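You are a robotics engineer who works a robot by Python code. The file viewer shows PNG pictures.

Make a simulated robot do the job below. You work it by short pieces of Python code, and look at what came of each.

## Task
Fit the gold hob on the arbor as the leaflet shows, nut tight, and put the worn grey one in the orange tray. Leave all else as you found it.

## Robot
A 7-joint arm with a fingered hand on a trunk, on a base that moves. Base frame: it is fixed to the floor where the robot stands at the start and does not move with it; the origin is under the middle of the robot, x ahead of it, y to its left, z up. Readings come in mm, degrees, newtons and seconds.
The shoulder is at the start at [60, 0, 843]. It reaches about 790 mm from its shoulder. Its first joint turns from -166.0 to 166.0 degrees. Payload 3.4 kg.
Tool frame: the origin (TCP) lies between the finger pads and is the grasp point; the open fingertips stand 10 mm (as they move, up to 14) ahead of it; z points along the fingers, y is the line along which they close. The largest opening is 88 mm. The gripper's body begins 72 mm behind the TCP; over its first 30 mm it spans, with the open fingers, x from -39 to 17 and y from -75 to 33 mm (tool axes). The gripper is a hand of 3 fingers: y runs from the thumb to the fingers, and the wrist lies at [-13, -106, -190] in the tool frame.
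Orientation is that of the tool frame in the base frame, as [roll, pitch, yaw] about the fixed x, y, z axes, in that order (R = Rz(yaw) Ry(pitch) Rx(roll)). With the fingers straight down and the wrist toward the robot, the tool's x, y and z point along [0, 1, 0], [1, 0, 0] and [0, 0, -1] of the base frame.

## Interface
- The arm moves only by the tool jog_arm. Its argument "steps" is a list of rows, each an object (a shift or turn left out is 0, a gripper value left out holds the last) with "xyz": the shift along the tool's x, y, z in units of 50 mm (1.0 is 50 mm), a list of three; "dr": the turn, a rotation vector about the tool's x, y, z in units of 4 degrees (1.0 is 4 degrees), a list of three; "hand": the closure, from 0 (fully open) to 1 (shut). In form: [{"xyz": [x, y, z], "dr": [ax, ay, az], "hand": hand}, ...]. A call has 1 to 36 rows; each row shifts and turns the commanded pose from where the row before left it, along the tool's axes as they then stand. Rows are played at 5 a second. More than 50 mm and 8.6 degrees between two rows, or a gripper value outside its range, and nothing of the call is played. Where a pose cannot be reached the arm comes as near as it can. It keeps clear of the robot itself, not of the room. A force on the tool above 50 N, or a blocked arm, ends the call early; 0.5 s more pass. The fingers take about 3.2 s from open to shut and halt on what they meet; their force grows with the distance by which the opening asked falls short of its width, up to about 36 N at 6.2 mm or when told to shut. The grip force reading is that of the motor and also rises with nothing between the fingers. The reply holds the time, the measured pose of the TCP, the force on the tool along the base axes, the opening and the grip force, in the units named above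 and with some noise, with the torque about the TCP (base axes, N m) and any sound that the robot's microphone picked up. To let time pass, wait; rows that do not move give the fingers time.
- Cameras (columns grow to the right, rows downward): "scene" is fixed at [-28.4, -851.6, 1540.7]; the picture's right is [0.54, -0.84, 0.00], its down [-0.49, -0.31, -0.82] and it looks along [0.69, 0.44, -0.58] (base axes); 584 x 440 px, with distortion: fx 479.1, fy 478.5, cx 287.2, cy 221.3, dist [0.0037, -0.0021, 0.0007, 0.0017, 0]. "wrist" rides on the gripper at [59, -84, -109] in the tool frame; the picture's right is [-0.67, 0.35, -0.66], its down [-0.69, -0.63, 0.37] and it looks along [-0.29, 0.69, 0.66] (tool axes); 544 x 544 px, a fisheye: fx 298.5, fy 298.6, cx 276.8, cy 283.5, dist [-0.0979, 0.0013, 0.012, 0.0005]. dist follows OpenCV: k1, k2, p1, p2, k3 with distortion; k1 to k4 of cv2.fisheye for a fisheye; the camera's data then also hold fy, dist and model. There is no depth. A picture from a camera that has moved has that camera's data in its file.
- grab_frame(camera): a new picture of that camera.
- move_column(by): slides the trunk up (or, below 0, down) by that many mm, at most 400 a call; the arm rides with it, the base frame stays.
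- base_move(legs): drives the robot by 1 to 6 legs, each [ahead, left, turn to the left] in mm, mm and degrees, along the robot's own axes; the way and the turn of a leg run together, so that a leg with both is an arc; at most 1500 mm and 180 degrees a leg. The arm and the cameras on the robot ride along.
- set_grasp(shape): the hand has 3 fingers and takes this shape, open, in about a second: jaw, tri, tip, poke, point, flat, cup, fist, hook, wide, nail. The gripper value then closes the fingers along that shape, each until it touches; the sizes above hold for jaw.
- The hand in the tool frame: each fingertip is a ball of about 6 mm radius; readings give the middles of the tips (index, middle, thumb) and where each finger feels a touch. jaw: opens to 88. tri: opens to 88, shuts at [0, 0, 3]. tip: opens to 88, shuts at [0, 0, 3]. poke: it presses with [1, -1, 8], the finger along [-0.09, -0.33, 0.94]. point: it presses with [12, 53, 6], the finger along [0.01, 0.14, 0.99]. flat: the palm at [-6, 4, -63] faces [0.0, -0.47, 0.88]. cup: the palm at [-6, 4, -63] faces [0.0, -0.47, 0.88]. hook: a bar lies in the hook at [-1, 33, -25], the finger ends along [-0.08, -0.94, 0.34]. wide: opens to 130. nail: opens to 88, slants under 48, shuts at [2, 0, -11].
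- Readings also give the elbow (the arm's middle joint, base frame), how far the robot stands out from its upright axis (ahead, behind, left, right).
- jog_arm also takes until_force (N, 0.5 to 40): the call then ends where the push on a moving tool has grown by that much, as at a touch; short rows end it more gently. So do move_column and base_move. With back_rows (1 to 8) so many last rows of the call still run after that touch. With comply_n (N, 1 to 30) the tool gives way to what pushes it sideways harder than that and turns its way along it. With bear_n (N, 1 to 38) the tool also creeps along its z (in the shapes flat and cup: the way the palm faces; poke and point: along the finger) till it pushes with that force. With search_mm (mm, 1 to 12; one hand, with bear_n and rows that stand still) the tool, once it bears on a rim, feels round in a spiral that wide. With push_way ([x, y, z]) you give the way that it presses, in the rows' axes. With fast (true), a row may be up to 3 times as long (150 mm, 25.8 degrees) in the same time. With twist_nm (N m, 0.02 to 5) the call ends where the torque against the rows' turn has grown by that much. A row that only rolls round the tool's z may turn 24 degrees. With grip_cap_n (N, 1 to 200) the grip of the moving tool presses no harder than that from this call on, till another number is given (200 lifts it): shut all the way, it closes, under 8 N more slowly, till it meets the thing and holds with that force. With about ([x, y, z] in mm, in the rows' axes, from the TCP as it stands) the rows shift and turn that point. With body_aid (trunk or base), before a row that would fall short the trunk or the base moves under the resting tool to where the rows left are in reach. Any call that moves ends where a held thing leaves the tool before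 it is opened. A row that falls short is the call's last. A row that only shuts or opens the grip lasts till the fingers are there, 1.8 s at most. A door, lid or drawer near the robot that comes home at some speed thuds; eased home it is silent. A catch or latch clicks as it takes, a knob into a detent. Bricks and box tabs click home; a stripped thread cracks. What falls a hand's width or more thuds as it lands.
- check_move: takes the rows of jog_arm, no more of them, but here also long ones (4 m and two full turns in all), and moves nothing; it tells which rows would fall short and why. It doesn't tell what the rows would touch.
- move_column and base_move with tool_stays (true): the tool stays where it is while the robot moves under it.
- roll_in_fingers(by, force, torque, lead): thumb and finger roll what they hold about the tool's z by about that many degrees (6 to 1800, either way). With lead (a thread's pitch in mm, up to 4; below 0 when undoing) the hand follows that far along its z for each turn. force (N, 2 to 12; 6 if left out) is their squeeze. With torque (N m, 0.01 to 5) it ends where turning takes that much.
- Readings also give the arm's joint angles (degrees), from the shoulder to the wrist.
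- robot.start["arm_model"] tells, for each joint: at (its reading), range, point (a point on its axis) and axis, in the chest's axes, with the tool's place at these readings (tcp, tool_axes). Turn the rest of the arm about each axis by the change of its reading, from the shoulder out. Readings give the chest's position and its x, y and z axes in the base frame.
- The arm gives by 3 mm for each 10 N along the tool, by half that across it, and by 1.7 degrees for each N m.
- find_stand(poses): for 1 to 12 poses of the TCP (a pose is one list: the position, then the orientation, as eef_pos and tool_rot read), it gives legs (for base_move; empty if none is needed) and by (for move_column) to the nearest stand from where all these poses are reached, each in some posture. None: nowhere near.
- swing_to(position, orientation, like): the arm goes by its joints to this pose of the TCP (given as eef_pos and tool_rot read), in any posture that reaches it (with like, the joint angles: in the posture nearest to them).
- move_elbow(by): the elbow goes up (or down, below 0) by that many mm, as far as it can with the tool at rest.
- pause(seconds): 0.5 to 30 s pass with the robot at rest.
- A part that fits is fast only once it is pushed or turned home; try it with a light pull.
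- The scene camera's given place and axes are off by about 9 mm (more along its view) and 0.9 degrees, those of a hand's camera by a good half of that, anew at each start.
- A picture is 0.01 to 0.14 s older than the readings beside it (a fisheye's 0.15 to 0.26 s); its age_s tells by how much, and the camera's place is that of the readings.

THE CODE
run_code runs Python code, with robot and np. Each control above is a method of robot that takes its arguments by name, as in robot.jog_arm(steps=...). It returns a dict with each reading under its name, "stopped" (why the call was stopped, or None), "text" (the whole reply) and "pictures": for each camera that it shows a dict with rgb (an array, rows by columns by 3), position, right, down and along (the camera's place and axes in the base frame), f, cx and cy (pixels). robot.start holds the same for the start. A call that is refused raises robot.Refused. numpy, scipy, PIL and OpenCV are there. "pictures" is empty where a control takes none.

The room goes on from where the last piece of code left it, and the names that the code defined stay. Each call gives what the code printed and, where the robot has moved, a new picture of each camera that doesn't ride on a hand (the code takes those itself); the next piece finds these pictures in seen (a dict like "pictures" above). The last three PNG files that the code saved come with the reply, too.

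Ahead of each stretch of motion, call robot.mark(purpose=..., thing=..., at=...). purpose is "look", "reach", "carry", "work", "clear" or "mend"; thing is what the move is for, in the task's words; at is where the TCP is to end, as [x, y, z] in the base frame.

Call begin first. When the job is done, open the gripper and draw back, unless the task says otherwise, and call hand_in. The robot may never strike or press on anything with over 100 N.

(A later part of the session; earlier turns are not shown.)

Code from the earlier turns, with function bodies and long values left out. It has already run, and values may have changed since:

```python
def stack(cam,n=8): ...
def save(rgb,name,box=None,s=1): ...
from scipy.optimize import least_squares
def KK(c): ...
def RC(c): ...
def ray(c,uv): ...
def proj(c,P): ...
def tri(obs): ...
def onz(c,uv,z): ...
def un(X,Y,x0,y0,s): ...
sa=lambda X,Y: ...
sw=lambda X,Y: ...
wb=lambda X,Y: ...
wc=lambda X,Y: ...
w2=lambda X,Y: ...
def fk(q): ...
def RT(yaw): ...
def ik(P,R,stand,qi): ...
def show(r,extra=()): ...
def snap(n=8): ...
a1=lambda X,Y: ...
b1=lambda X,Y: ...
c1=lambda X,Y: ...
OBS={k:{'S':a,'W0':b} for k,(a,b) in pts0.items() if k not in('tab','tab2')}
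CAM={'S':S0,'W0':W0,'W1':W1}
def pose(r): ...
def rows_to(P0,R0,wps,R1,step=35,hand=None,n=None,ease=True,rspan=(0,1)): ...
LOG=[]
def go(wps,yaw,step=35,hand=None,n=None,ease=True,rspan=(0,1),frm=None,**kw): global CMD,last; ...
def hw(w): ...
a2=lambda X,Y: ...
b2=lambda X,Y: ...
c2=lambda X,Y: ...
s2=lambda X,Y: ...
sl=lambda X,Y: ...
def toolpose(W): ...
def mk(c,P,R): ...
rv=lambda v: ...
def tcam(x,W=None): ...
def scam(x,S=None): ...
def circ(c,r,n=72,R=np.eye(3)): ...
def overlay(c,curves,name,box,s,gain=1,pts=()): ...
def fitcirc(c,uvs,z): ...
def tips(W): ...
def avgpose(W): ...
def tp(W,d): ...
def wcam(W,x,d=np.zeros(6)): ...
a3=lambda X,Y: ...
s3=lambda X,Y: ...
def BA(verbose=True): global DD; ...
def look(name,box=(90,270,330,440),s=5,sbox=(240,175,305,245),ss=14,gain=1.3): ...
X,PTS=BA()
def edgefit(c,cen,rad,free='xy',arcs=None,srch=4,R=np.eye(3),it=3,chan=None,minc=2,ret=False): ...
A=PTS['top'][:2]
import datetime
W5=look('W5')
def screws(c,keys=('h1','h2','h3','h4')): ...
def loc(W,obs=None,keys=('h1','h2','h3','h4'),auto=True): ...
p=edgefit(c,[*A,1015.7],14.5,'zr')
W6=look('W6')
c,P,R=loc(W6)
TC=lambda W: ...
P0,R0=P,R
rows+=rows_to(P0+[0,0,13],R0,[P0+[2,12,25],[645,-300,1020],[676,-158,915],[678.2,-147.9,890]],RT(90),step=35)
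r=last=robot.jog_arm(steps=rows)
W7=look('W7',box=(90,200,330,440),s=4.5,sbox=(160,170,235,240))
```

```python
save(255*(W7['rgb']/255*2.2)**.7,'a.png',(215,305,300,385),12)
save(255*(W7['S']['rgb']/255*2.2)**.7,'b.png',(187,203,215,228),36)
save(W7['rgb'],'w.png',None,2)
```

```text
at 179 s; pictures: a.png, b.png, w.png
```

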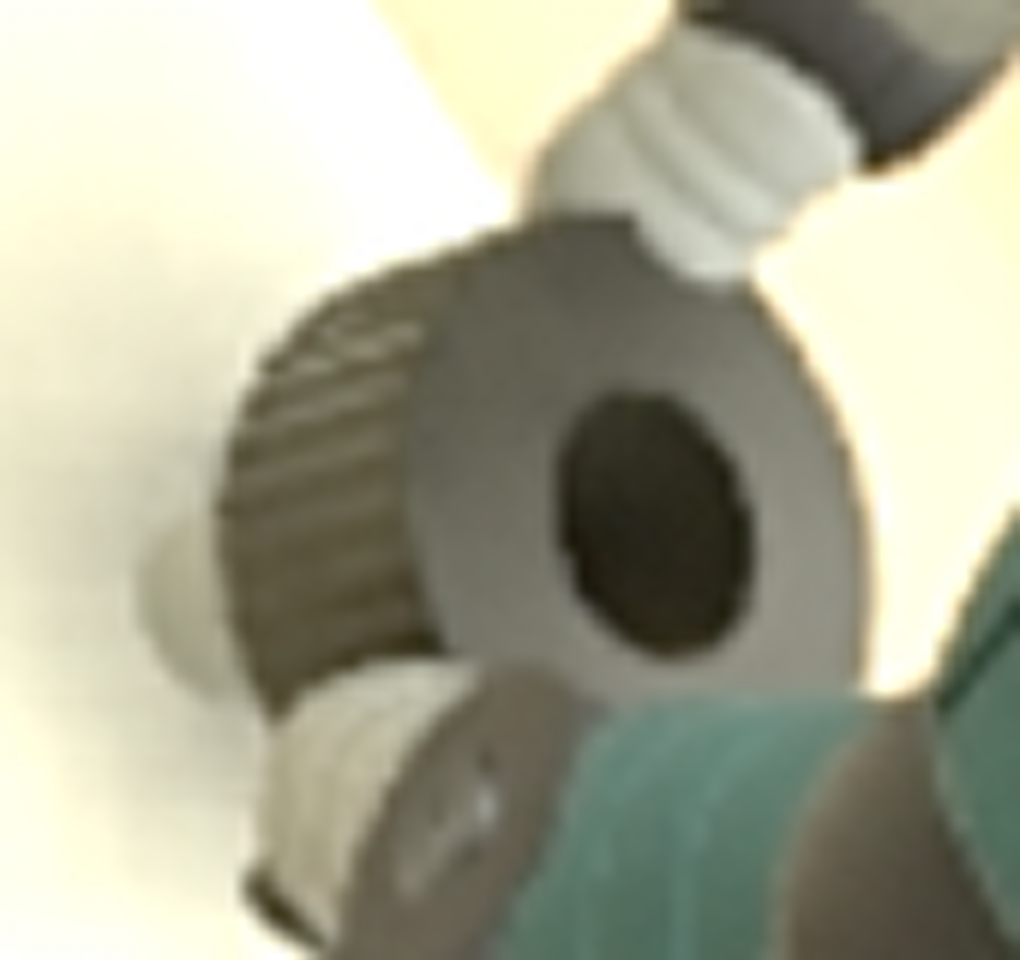

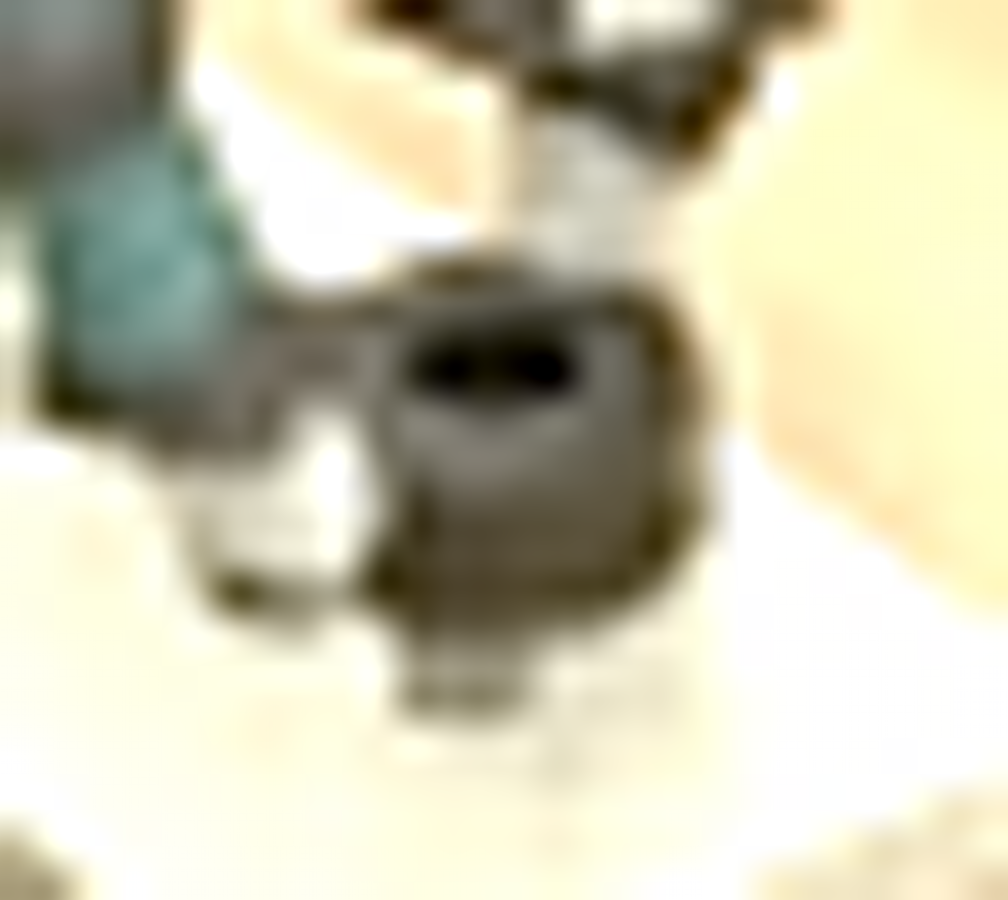

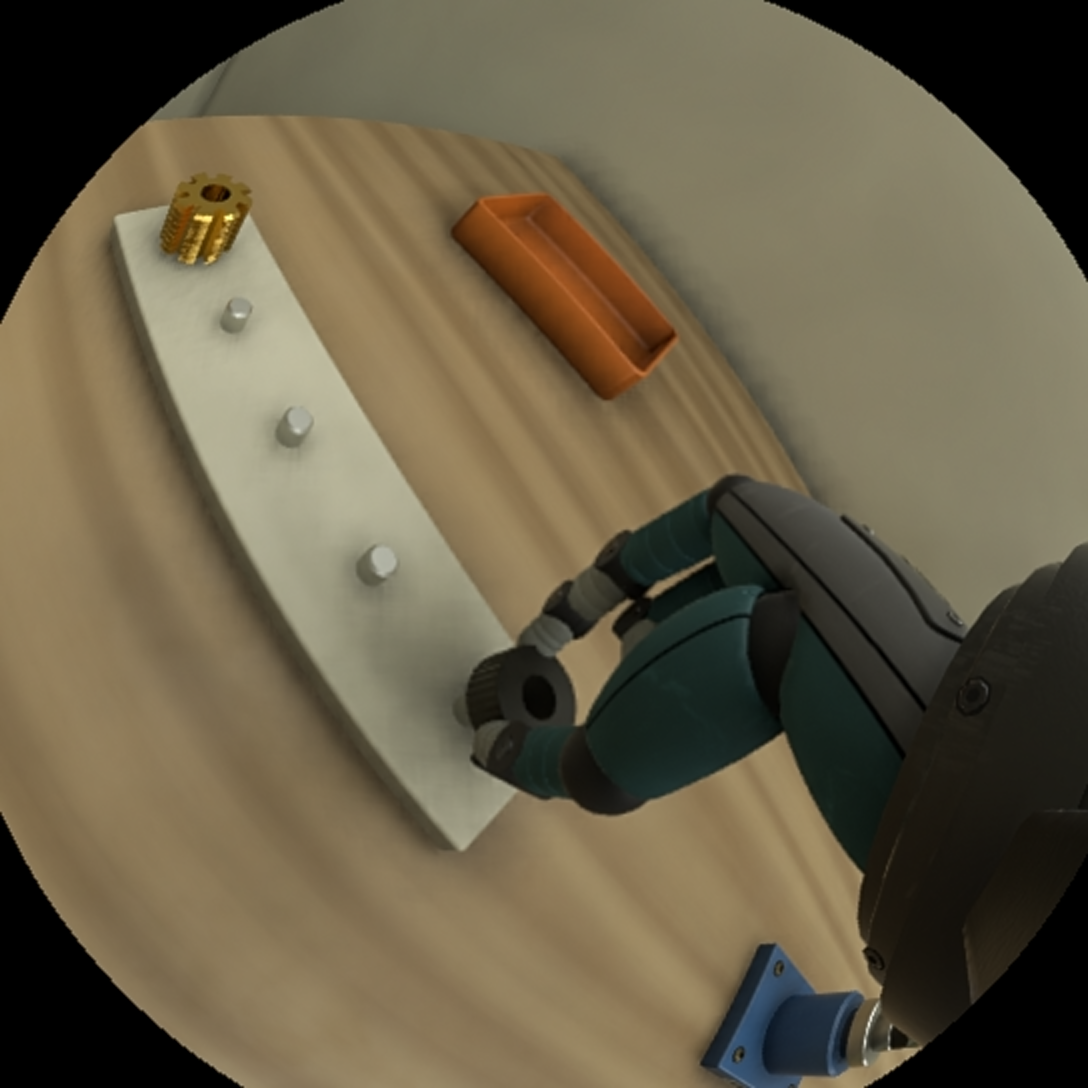

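```python
a7=lambda X,Y:un(X,Y,90,200,4.5); z7=lambda X,Y:un(X,Y,215,305,12)
for k,v in {'p2':a7(458,358),'p3':a7(269,42),'p4':w2(240,307),'gold':w2(215.5,192.5),'s1':a7(634,1018),'s3':w2(114,216),'h1':w2(739,1054.5),'h3':w2(779,967.5),'t1':w2(479,198),'t2':w2(549,194),'t3':w2(678,337)}.items(): OBS[k]['W7']=v
CAM['W7']=W7
for nm,W in (('W5',W5),('W6',W6)):
    CAM[nm]=W
    for k,v in W['o'].items(): OBS[k][nm]=tuple(v)
X,PTS=BA();A=PTS['top'][:2]
def cylfit(c,groups,p0,tilt=True):
    def f(x):
        R=rv([x[3],x[4],0]);res=[]
        for (r_,h),uvs in groups:
            cu=proj(c,circ(x[:3]+R@[0,0,h],r_,720,R))
            for u in uvs:
                j=np.linalg.norm(cu-u,axis=1).argmin();t=cu[(j+1)%719]-cu[(j-1)%719];t/=np.linalg.norm(t);d=np.array(u)-cu[j];res.append(t[0]*d[1]-t[1]*d[0])
        return np.r_[res,x[3:5]*(0.001 if tilt else 10)]
    s=least_squares(f,np.r_[p0,0,0]);return s.x,s.fun.std()
g=[((14.5,0),[z7(*p) for p in [(585,215),(790,325),(850,450),(873,570),(866,670),(408,450),(422,590),(440,315)]]),
((6.05,0),[z7(*p) for p in [(635,390),(715,430),(754,540),(735,620),(675,658),(595,610),(557,500),(578,420)]]),
((15,12),[z7(*p) for p in [(330,290),(262,360),(222,470),(222,590),(255,690)]])]
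x,e=cylfit(TC(W7),g,[0,-1,-2]);print(x,e)
P,R=tp(W7,DD['W7']);print(P,'peg in tool',R.T@(PTS['p1']-P))
Rn=rv([x[3],x[4],0]);print('nut bottom',x[:3]+Rn@[0,0,12])
cs=[circ(x[:3],14.5,R=Rn),circ(x[:3],6,R=Rn),circ(x[:3]+Rn@[0,0,12],15,R=Rn)]
cs=[P+q@R.T for q in cs]+[circ([*PTS['p1'][:2],PTS['s1'][2]],4.8),circ([*PTS['p2'][:2],PTS['s1'][2]],4.8),circ(PTS['p2'],3.8)]
overlay(wcam(W7,X,DD['W7']),cs,'a.png',(170,265,300,385),8,1.8)
overlay(scam(X,W7['S']),cs,'b.png',(180,200,215,228),28,1.8)
```

```text
cost 46.621966874288994 145
he [ 2.33 -1.41 -7.34 -0.38 -0.03 -0.11] [0.68 0.72 0.86 0.11 0.1  0.16]
sc [ 3.37 -3.43 -0.16  0.31 -0.06 -0.05]
{'W0': array([-0.27, -0.61,  0.31,  0.01, -0.05, -0.09]), 'W1': array([ 0.09,  0.33, -0.45, -0.01,  0.  , -0.01]), 'W2': array([-1.17,  0.07,  0.57, -0.  , -0.03,  0.02]), 'W3': array([ 0.81,  0.46,  0.06,  0.03, -0.01, -0.  ]), 'W4': array([-0.31, -0.17,  0.09, -0.09,  0.04, -0.03]), 'W7': array([ 0.01, -0.87, -0.71, -0.02,  0.02,  0.1 ]), 'W5': array([-0.01,  0.23, -0.1 ,  0.06,  0.01, -0.02]), 'W6': array([ 0.43, -0.02,  0.19,  0.  , -0.04, -0.01])}
top [ 622.35 -401.6  1014.01] [0.59 0.57 0.85]
h1 [ 605.32 -353.18  862.48] [0.6  0.61 0.97]
h2 [ 585.04 -436.6   862.44] [0.65 0.64 1.01]
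p1 [ 677.7  -147.77  868.05] [0.84 0.82 1.12]
p2 [691.37 -99.72 868.18] [0.88 0.84 1.12]
p3 [704.73 -51.19 868.15] [0.98 0.93 1.13]
p4 [717.72  -2.93 868.19] [1.07 1.05 1.13]
gold [730.96  45.38 884.71] [1.2  1.17 1.22]
s1 [ 639.04 -168.31  860.45] [0.74 0.8  1.11]
s2 [ 699.99 -184.98  860.5 ] [0.82 0.81 1.13]
s3 [707.77  81.32 860.38] [1.22 1.26 1.15]
t1 [889.62   3.65 879.09] [1.69 1.25 1.47]
t2 [984.17  -3.07 878.94] [1.98 1.38 1.49]
t3 [ 973.64 -138.25  878.81] [1.83 1.21 1.47]
h3 [ 659.64 -366.4   862.5 ] [0.6  0.6  0.99]
s4 [769.52  64.64 860.57] [1.33 1.27 1.16]
l1 [ 971.07 -608.74 1114.9 ] [2.08 1.51 1.41]
l2 [ 842.08 -534.07  855.31] [1.29 1.16 1.54]
h4 [ 639.5  -449.88  861.93] [0.84 0.65 1.43]
[-3.48  0.41  0.39  1.94  4.35] 0.2170377194038559
[ 678.21 -148.9   889.29] peg in tool [ 1.1  -0.54 21.24]
nut bottom [-2.57  0.   12.34]
at 179 s; pictures: a.png, b.png
```

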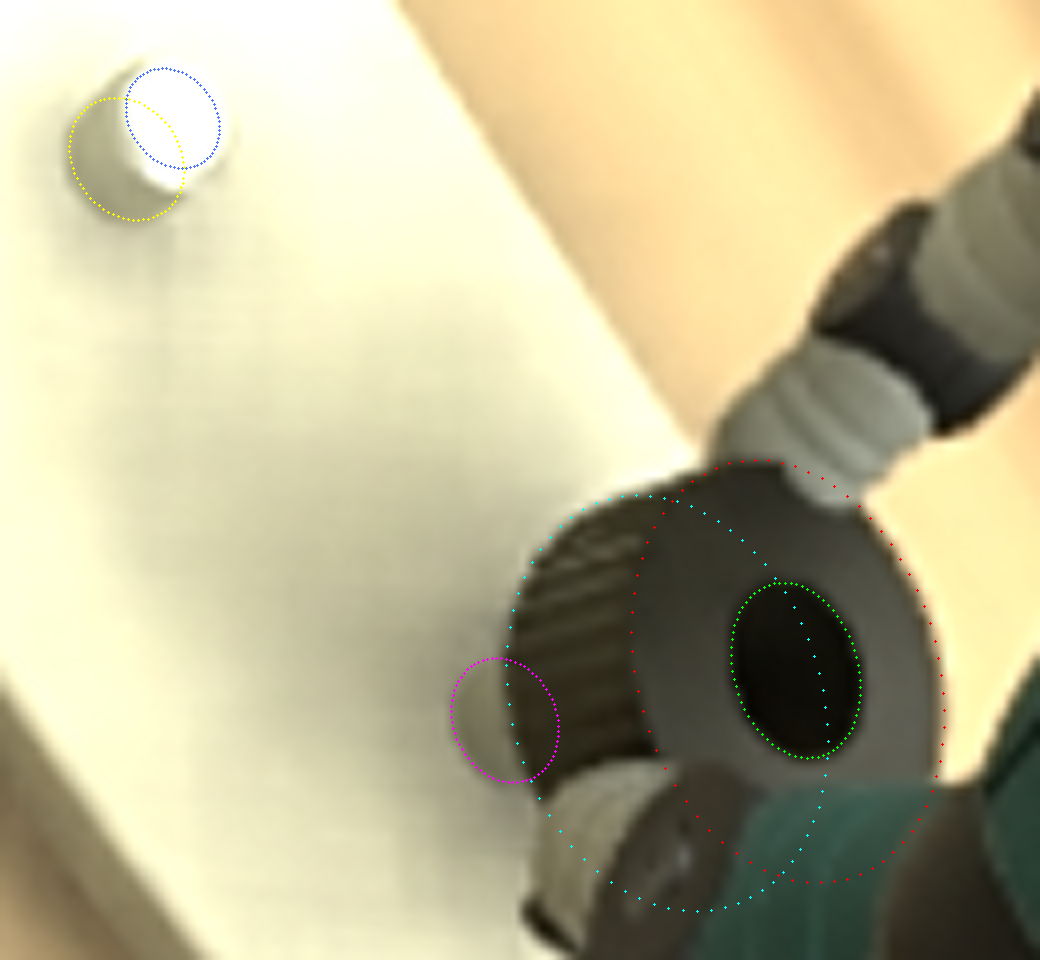

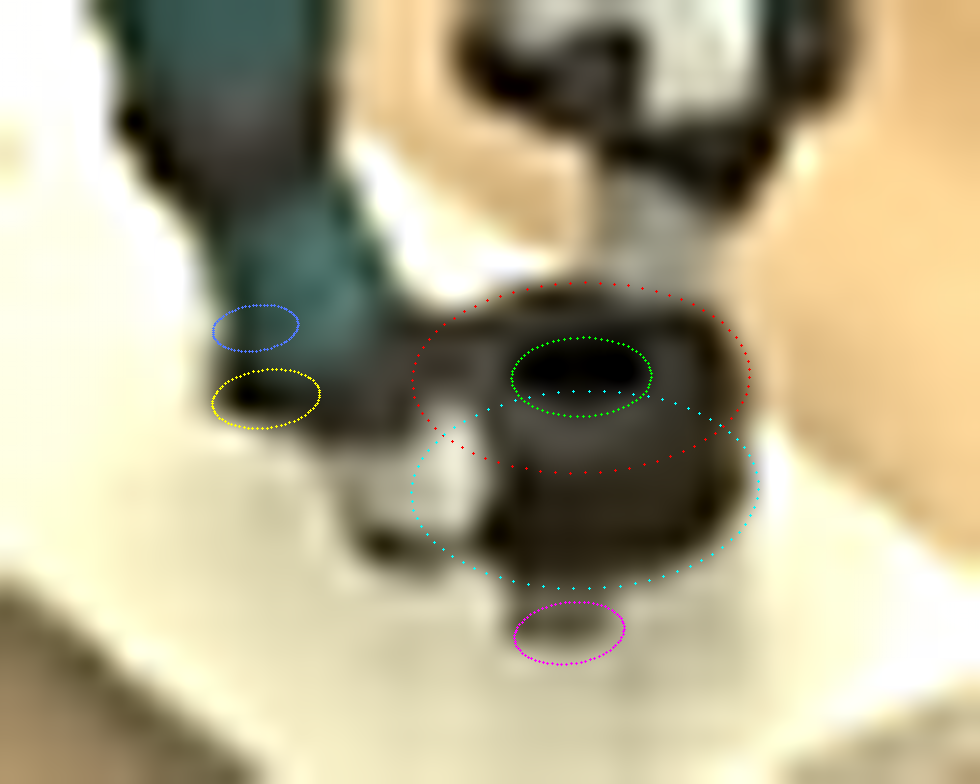

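```python
def rel(*ds,hand=None,**kw):
    global last
    rows=[]
    for d in ds:
        row={'xyz':[float(v)/50 for v in d[:3]]}
        if len(d)>3: row['dr']=[float(v)/4 for v in d[3:6]]
        if hand is not None: row['hand']=float(hand)
        rows.append(row)
    last=robot.jog_arm(steps=rows,**kw);LOG.append(last);return last
def sh(r): show(r,['touch','mean force','sound','sounds','heard'])
r=rel((2.2,.2,2),(1,.1,3),(0,0,4),(0,0,3),(0,0,3),(0,0,2),(0,0,1),(0,0,1),until_force=3);print(r['text'])
W8=look('W8',box=(170,240,320,440),s=5,sbox=(180,195,225,240),ss=20,gain=1.6)
```

```text
time: 181.8
eef_pos: [678.5, -145.5, 874.6]
tool_rot: [179.9, 0.0, 90.4]
ft_force: [-0.7, 0.7, 1.0]
ft_torque: [-0.04, 0.01, -0.04]
grip_width: 21.5
finger_force: 21.7
shape: tip
fingertips: [[0.2, 16.0, 3.0], [-6.7, -0.4, -49.8], [7.8, -16.7, 2.3]]
touch: [[-0.5, 13.0, 2.6], -, [4.7, -14.3, 2.2]]
joint angles: [2.2, -4.5, -1.8, 125.6, 6.8, 22.0, -9.9]
elbow: [287.1, -137.9, 1192.9]
joints allow a turn about the tool's z of: [0.0, 0.0]
trunk travel left (down, up): [-405.0, 185.0]
robot x, y, heading: [216.7, -135.2, -0.3]
stands out: [501.0, 265.0, 280.0, 280.0]
chest position: [214.9, -137.4, 931.8]
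chest axes: [[1.0, -0.0013, 0.0005], [0.0013, 1.0, -0.0005], [-0.0005, 0.0005, 1.0]]
stopped in row 8: the force on the tool changed by as much as was asked; the commanded pose now lies on the row's line, as far along as the tool got
W8 [ 677.23 -144.5   872.23] [179.89  -0.12  90.32]
at 182 s; pictures: scene, a.png, b.png
```

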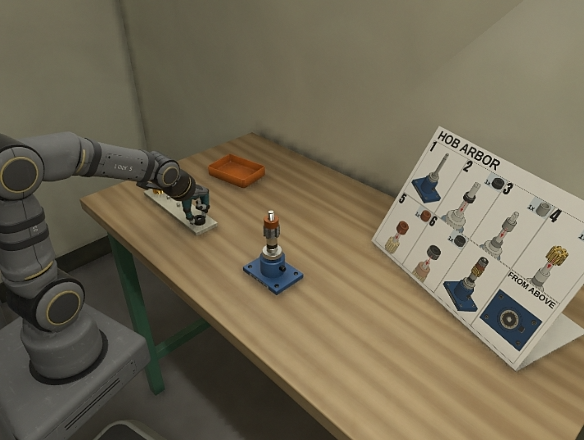

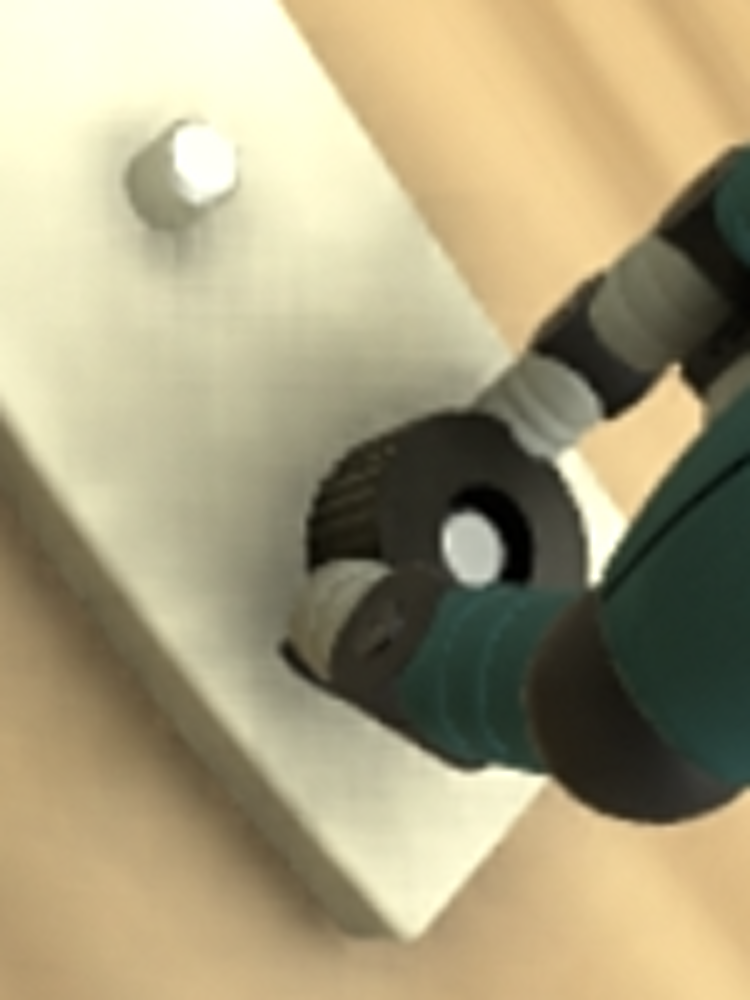

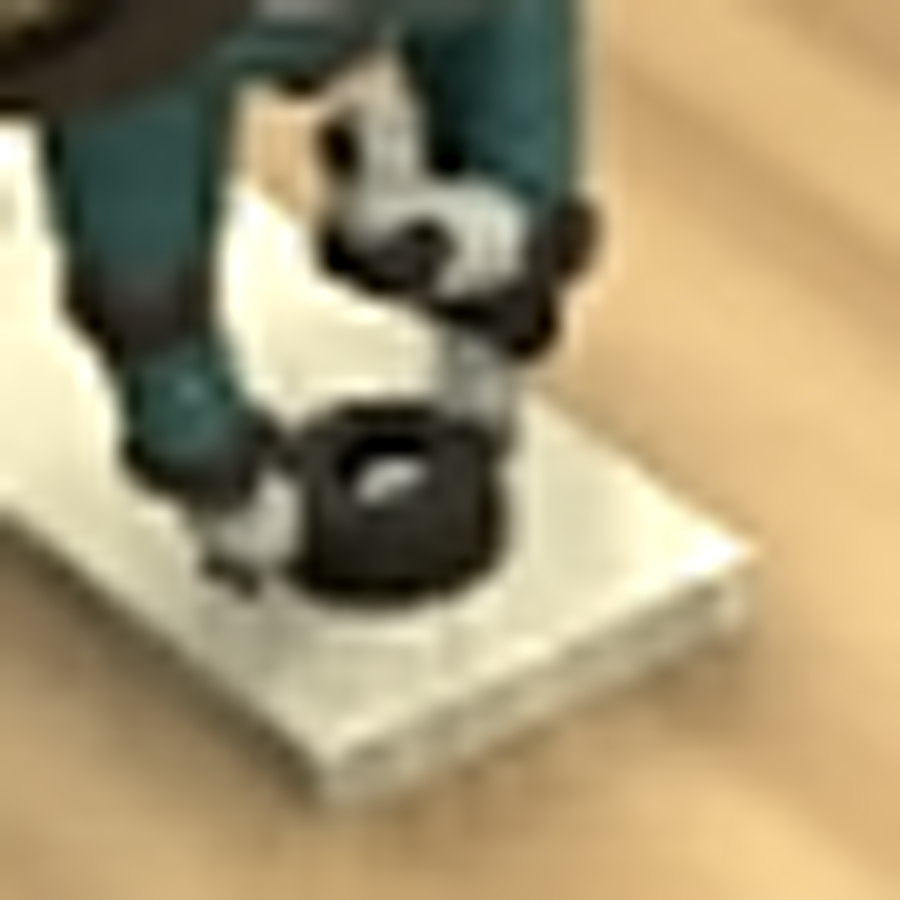

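```python
robot.mark(purpose='clear',thing='nut on its peg',at=[678,-147,900])
r=rel((0,0,0),hand=hw(44),grip_cap_n=8);sh(r)
W9=snap(6);W9['r']=r
save(W9['rgb']*1.5,'c.png',(170,240,320,440),4)
robot.mark(purpose='reach',thing='copper collar',at=[622.4,-401.6,993])
P0,R0=avgpose(W9)
r=go([P0+[0,0,25],[670,-185,965],[640,-320,1042],[622.4,-401.6,1042]],53,frm=(P0,R0),rspan=(.1,1));sh(r)
last=r=robot.set_grasp(shape='tri');sh(r)
W10=look('W10')
```

```text
stopped None; time 183.2; eef_pos [678.5, -145.6, 874.3]; tool_rot [179.9, 0.0, 90.3]; ft_force [0.3, 0.0, 0.2]; ft_torque [0.03, -0.01, 0.02]; grip_width 43.7; finger_force 0.1; fingertips [[0.0, 28.1, 3.4], [-6.7, -4.7, -39.5], [0.1, -29.0, 1.2]]; mean force [-0.2, -0.08, 0.12]; 
stopped None; time 186.5; eef_pos [621.1, -401.6, 1042.9]; tool_rot [179.9, -0.1, 52.8]; ft_force [-0.4, 0.5, 1.2]; ft_torque [-0.03, 0.03, 0.01]; grip_width 43.8; finger_force 0.0; fingertips [[0.0, 28.1, 3.4], [-6.3, -2.8, -40.3], [0.1, -29.0, 1.2]]; 
stopped None; time 187.4; eef_pos [621.1, -401.5, 1042.8]; tool_rot [179.9, -0.1, 52.8]; ft_force [0.3, -0.4, 0.3]; ft_torque [-0.01, -0.02, 0.01]; grip_width 80.2; finger_force 0.0; fingertips [[6.5, 49.1, 2.0], [-7.6, 44.9, 4.2], [0.6, -50.0, 1.3]]; 
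W10 [ 620.89 -400.56 1041.91] [179.97  -0.03  52.73]
at 188 s; pictures: scene, c.png, a.png, b.png
```

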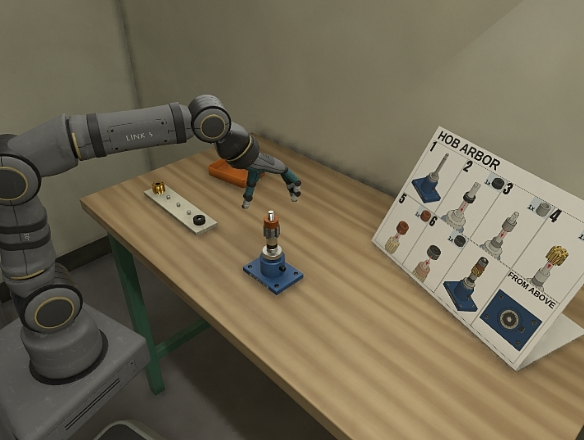

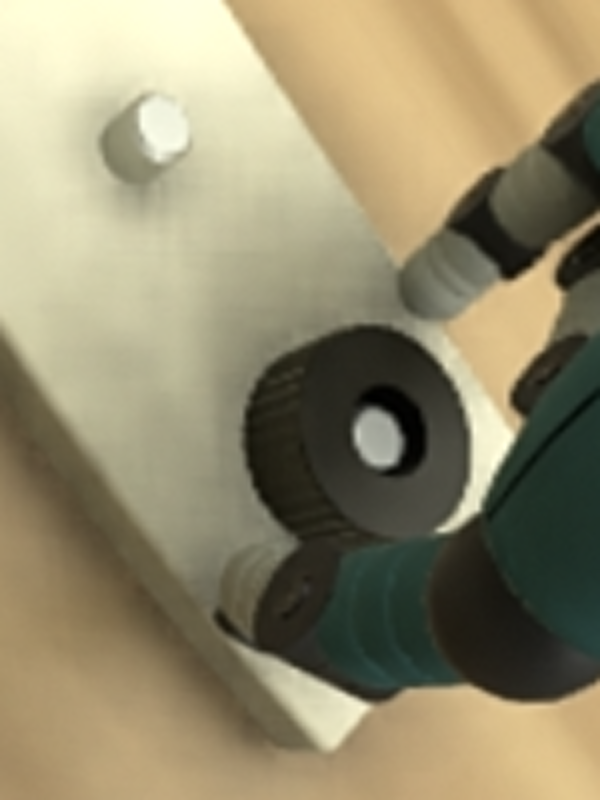

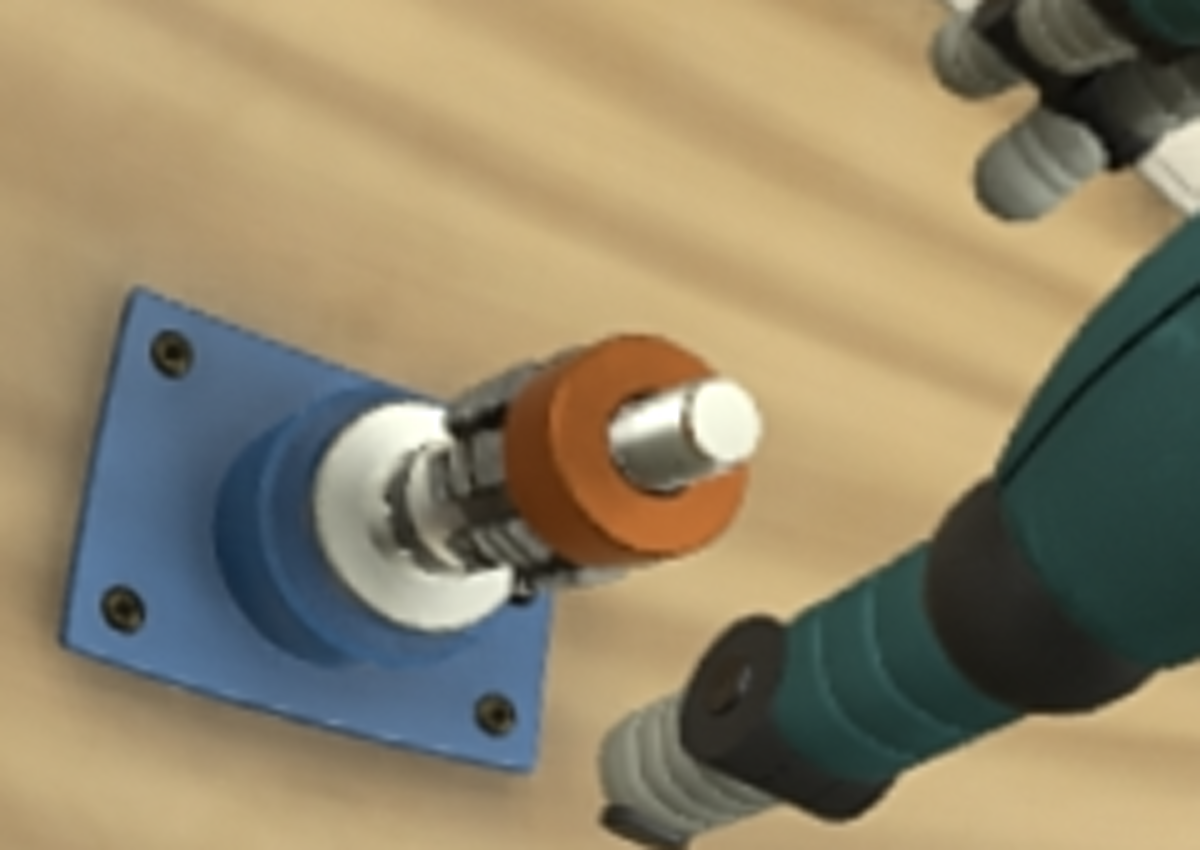

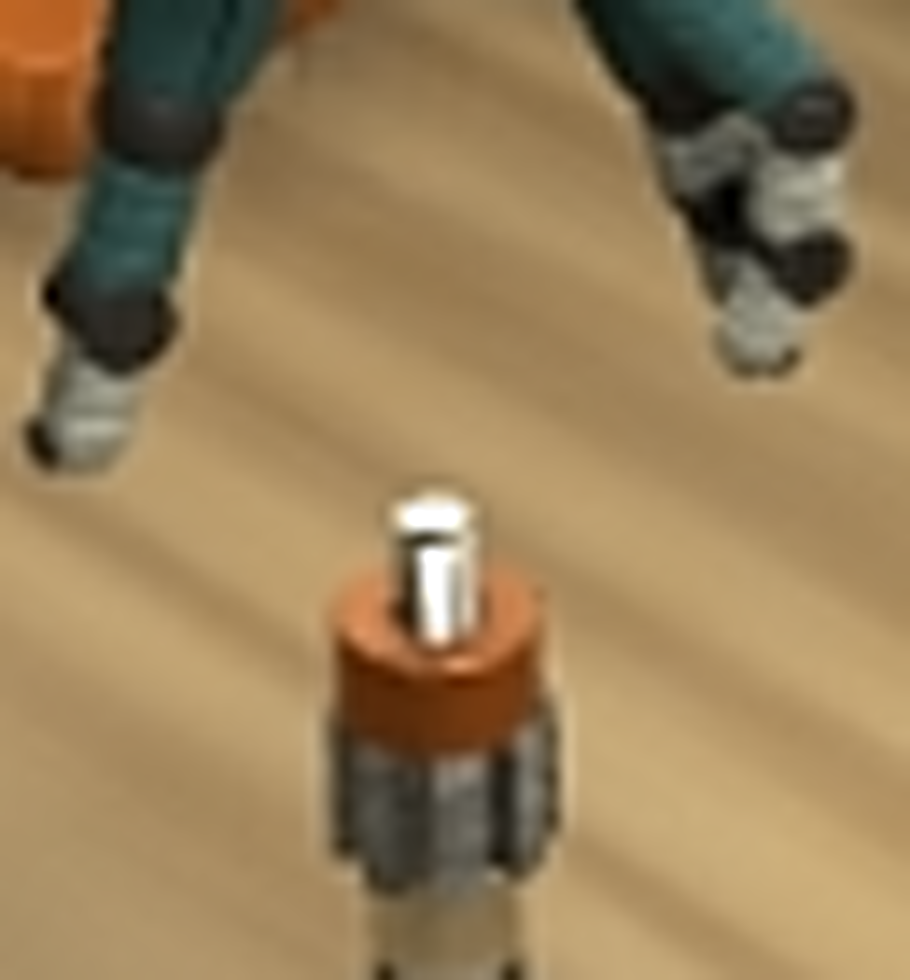

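```python
c,P,R=loc(W10,{'top':a3(726,420)},keys=('h1','h2','h3'));print(R.T@(PTS['top']-P))
print(edgefit(c,[*A,998],14.8,'xyr',srch=3))
r=go([[*A,993.5]],53,hand=hw(41),step=10,frm=(P,R));sh(r)
W11=look('W11')
c,P,R=loc(W11,keys=('h1','h2','h3'));print(R.T@(PTS['top']-P))
print(edgefit(c,PTS['top'],5,'xyr',srch=2),edgefit(c,[*A,998],14.8,'xyr',srch=3))
```

```text
loc ['h1', 'h2', 'h3', 'top'] d [ 0.48 -0.37  0.23 -0.01 -0.01  0.  ] cost 0.4 P [ 621.47 -401.4  1042.59]
[ 0.34  0.78 28.58]
(array([ 622.1 , -400.89,  998.  ,   14.89]), 0.26, 78)
stopped None; time 189.4; eef_pos [622.3, -401.7, 994.8]; tool_rot [179.9, -0.1, 52.8]; ft_force [0.9, 0.3, 1.0]; ft_torque [0.03, 0.01, 0.01]; grip_width 40.9; finger_force 0.1; fingertips [[8.2, 26.3, 3.4], [-7.7, 27.0, 3.8], [-0.2, -27.4, 2.6]]; 
W11 [ 623.07 -401.25  993.33] [179.96  -0.13  52.7 ]
loc ['h1', 'h2', 'h3'] d [ 0.12 -0.18  0.36 -0.02 -0.   -0.  ] cost 0.3 P [ 622.81 -401.66  994.43]
[ -0.19  -0.37 -19.59]
(array([ 622.03, -401.14, 1014.01,    4.89]), 0.11, 79) (array([ 622.  , -400.95,  998.  ,   14.39]), 0.29, 78)
at 189 s; pictures: scene, a.png, b.png
```

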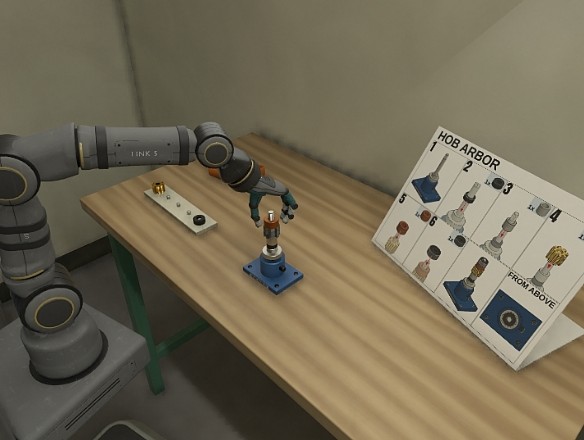

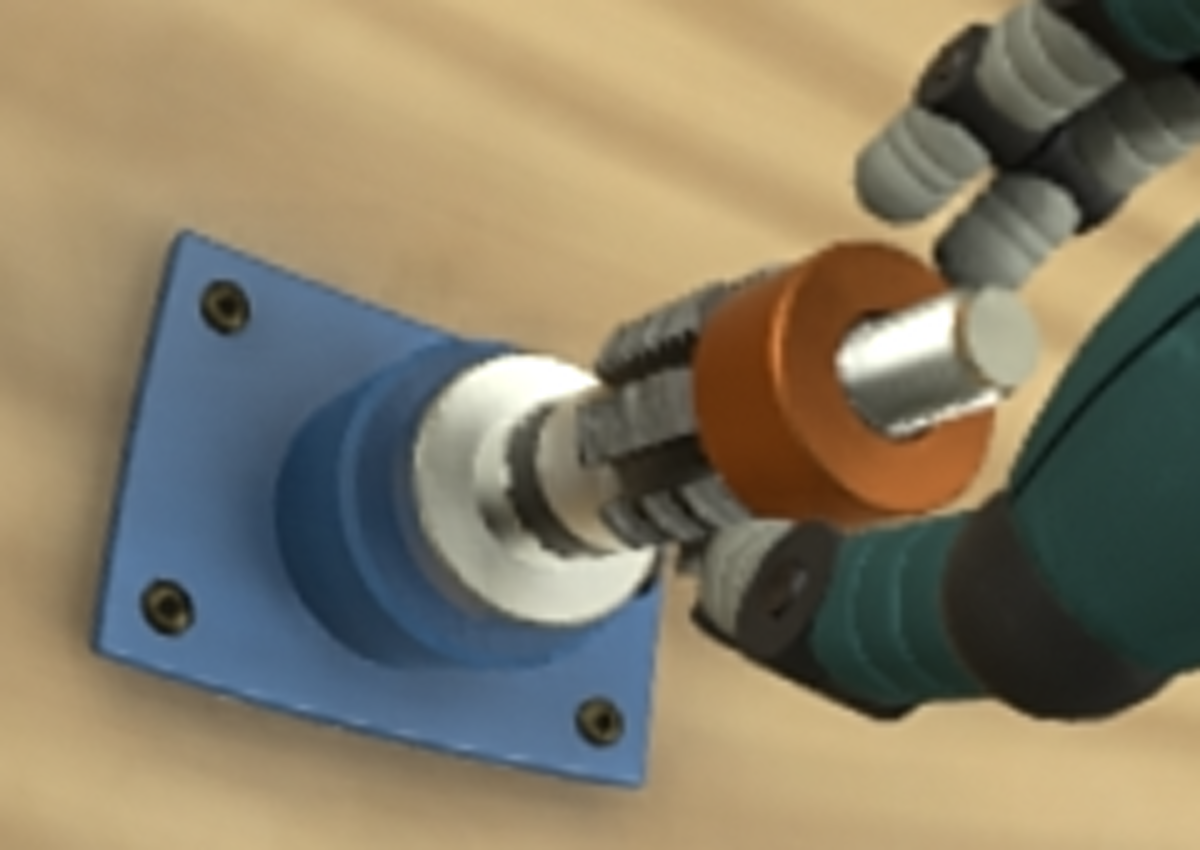

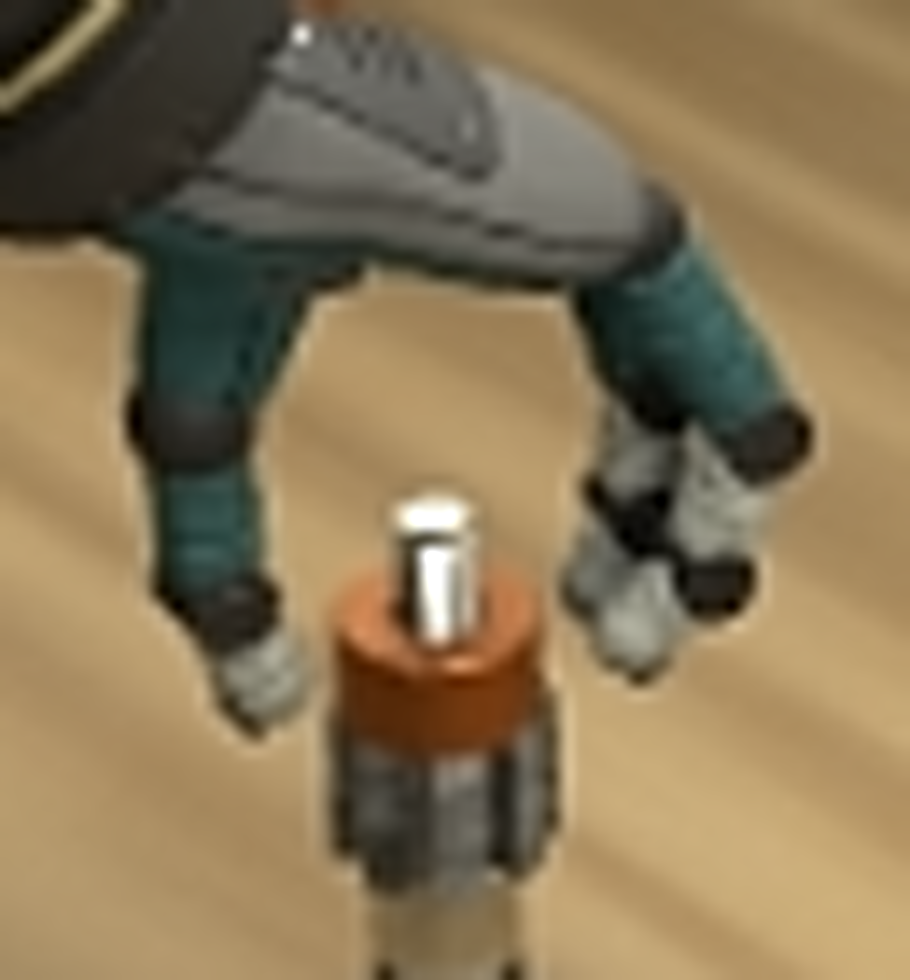

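```python
r=rel((0,-.8,.5),(0,0,0),(0,0,0),hand=1,grip_cap_n=8);print(r['text'])
W12=look('W12')
```

```text
time: 191.6
eef_pos: [622.5, -401.9, 992.6]
tool_rot: [179.9, -0.1, 52.7]
ft_force: [-0.7, -1.3, -0.4]
mean force: [0.04, -0.58, 0.29]
ft_torque: [-0.05, -0.05, 0.0]
grip_width: 24.3
finger_force: 8.1
shape: tri
fingertips: [[7.1, 17.9, 2.7], [-7.0, 16.7, 3.0], [0.4, -19.0, 2.3]]
touch: [[7.0, 14.0, 3.3], [-6.1, 12.7, 3.1], [0.9, -13.4, 0.8]]
joint angles: [20.4, -3.9, -18.1, 102.0, -0.2, 44.6, -1.6]
elbow: [288.4, -153.0, 1193.5]
joints allow a turn about the tool's z of: [120.0, -110.0]
trunk travel left (down, up): [-405.0, 185.0]
robot x, y, heading: [216.7, -135.2, -0.3]
stands out: [448.0, 265.0, 280.0, 304.0]
chest position: [214.8, -137.8, 931.8]
chest axes: [[1.0, -0.0013, 0.0005], [0.0013, 1.0, -0.0001], [-0.0005, 0.0001, 1.0]]
W12 [ 621.94 -401.21  993.74] [179.93  -0.06  52.65]
at 192 s; pictures: scene, a.png, b.png
```

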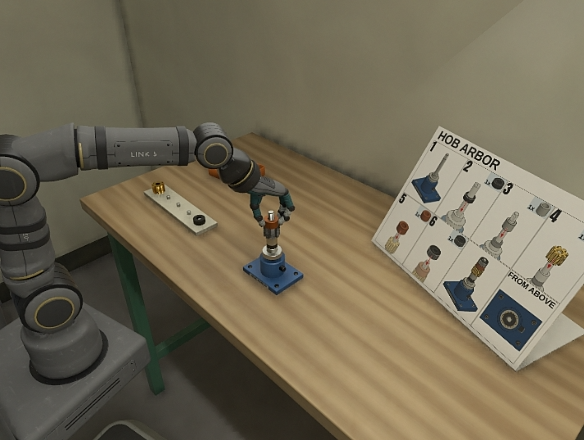

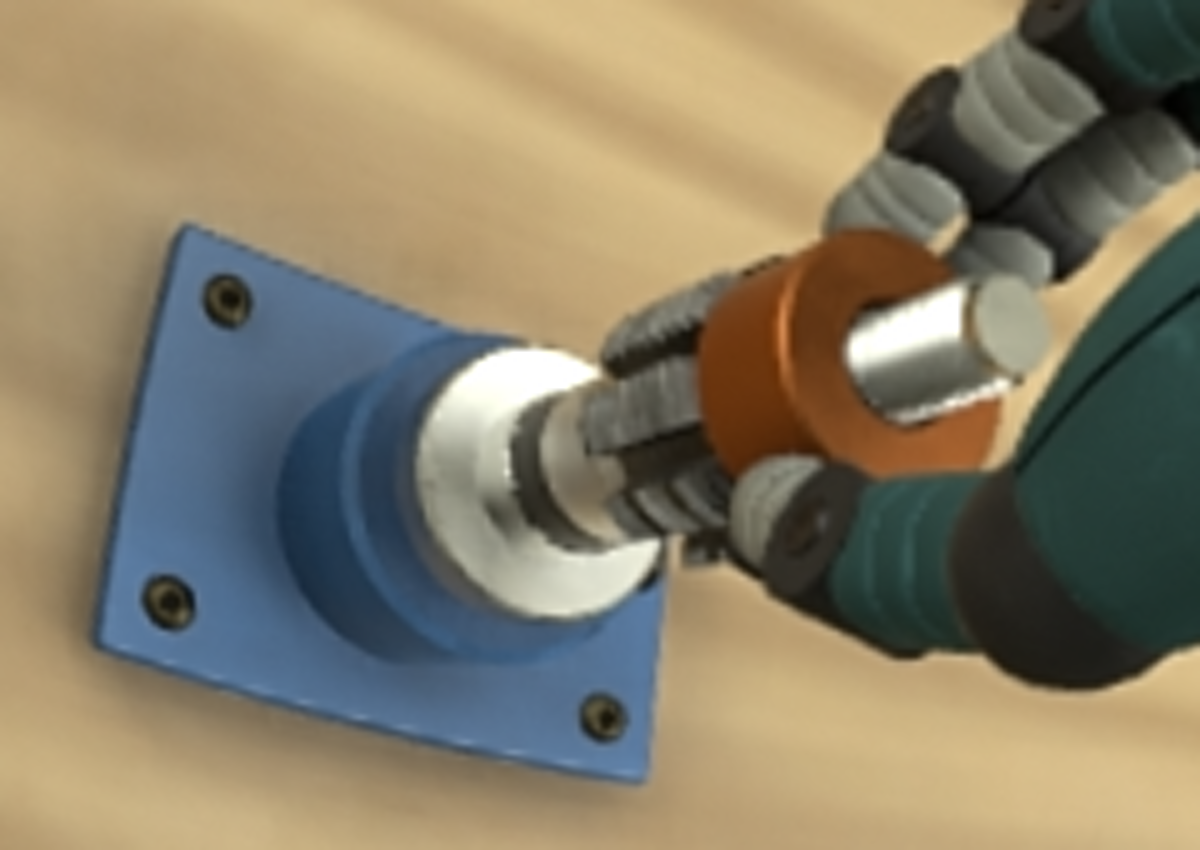

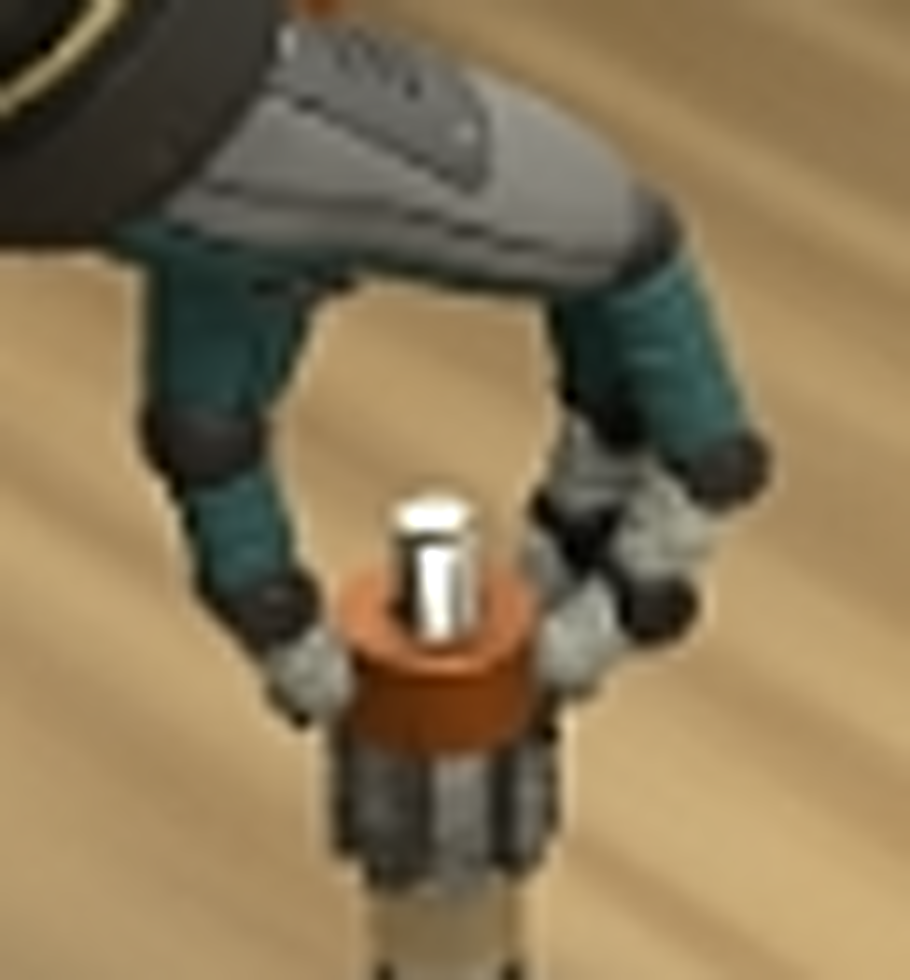

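```python
c,P,R=loc(W12,{'top':a3(1012,325)},keys=('h1','h2','h3'));print('axis in tool',R.T@(PTS['top']-P))
robot.mark(purpose='carry',thing='copper collar to a free peg',at=[691,-100,872])
r=go([P+[0,0,40]],R,frm=(P,R),n=8,ease=False,until_force=6);sh(r)
if r['stopped'] is None:
    P0=CMD[0]
    r=go([P0+[2,14,14],[650,-280,1020],[688,-112,920],[*PTS['p2'][:2],890]],95,frm=CMD);sh(r)
W13=look('W13',box=(140,220,330,460),s=4.5,sbox=(165,180,225,240),ss=16,gain=1.4)
```

```text
loc ['h1', 'h2', 'h3', 'top'] d [-0.08  0.02  0.41  0.03  0.07  0.03] cost 0.6 P [ 622.14 -401.54  993.58]
axis in tool [  0.11   0.21 -20.43]
stopped None; time 193.7; eef_pos [620.7, -400.9, 1034.1]; tool_rot [179.9, -0.1, 52.8]; ft_force [0.1, 1.5, -0.9]; ft_torque [-0.02, 0.01, -0.01]; grip_width 24.3; finger_force 7.9; fingertips [[7.1, 17.9, 2.7], [-7.0, 16.7, 3.0], [0.4, -19.0, 2.3]]; touch [[7.7, 13.9, 3.8], [-6.4, 12.8, 3.0], [1.5, -14.4, 2.3]]; 
stopped None; time 197.2; eef_pos [689.0, -99.3, 889.2]; tool_rot [-179.9, 0.2, 95.3]; ft_force [-0.3, 0.7, -0.3]; ft_torque [-0.01, -0.01, 0.02]; grip_width 24.3; finger_force 8.1; fingertips [[7.1, 17.9, 2.7], [-7.0, 16.7, 3.0], [0.4, -19.0, 2.3]]; touch [[7.1, 13.9, 3.1], [-6.2, 12.7, 2.8], [1.4, -13.9, 2.0]]; 
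W13 [688.58 -99.3  888.58] [-179.99    0.09   95.17]
at 197 s; pictures: scene, a.png, b.png
```

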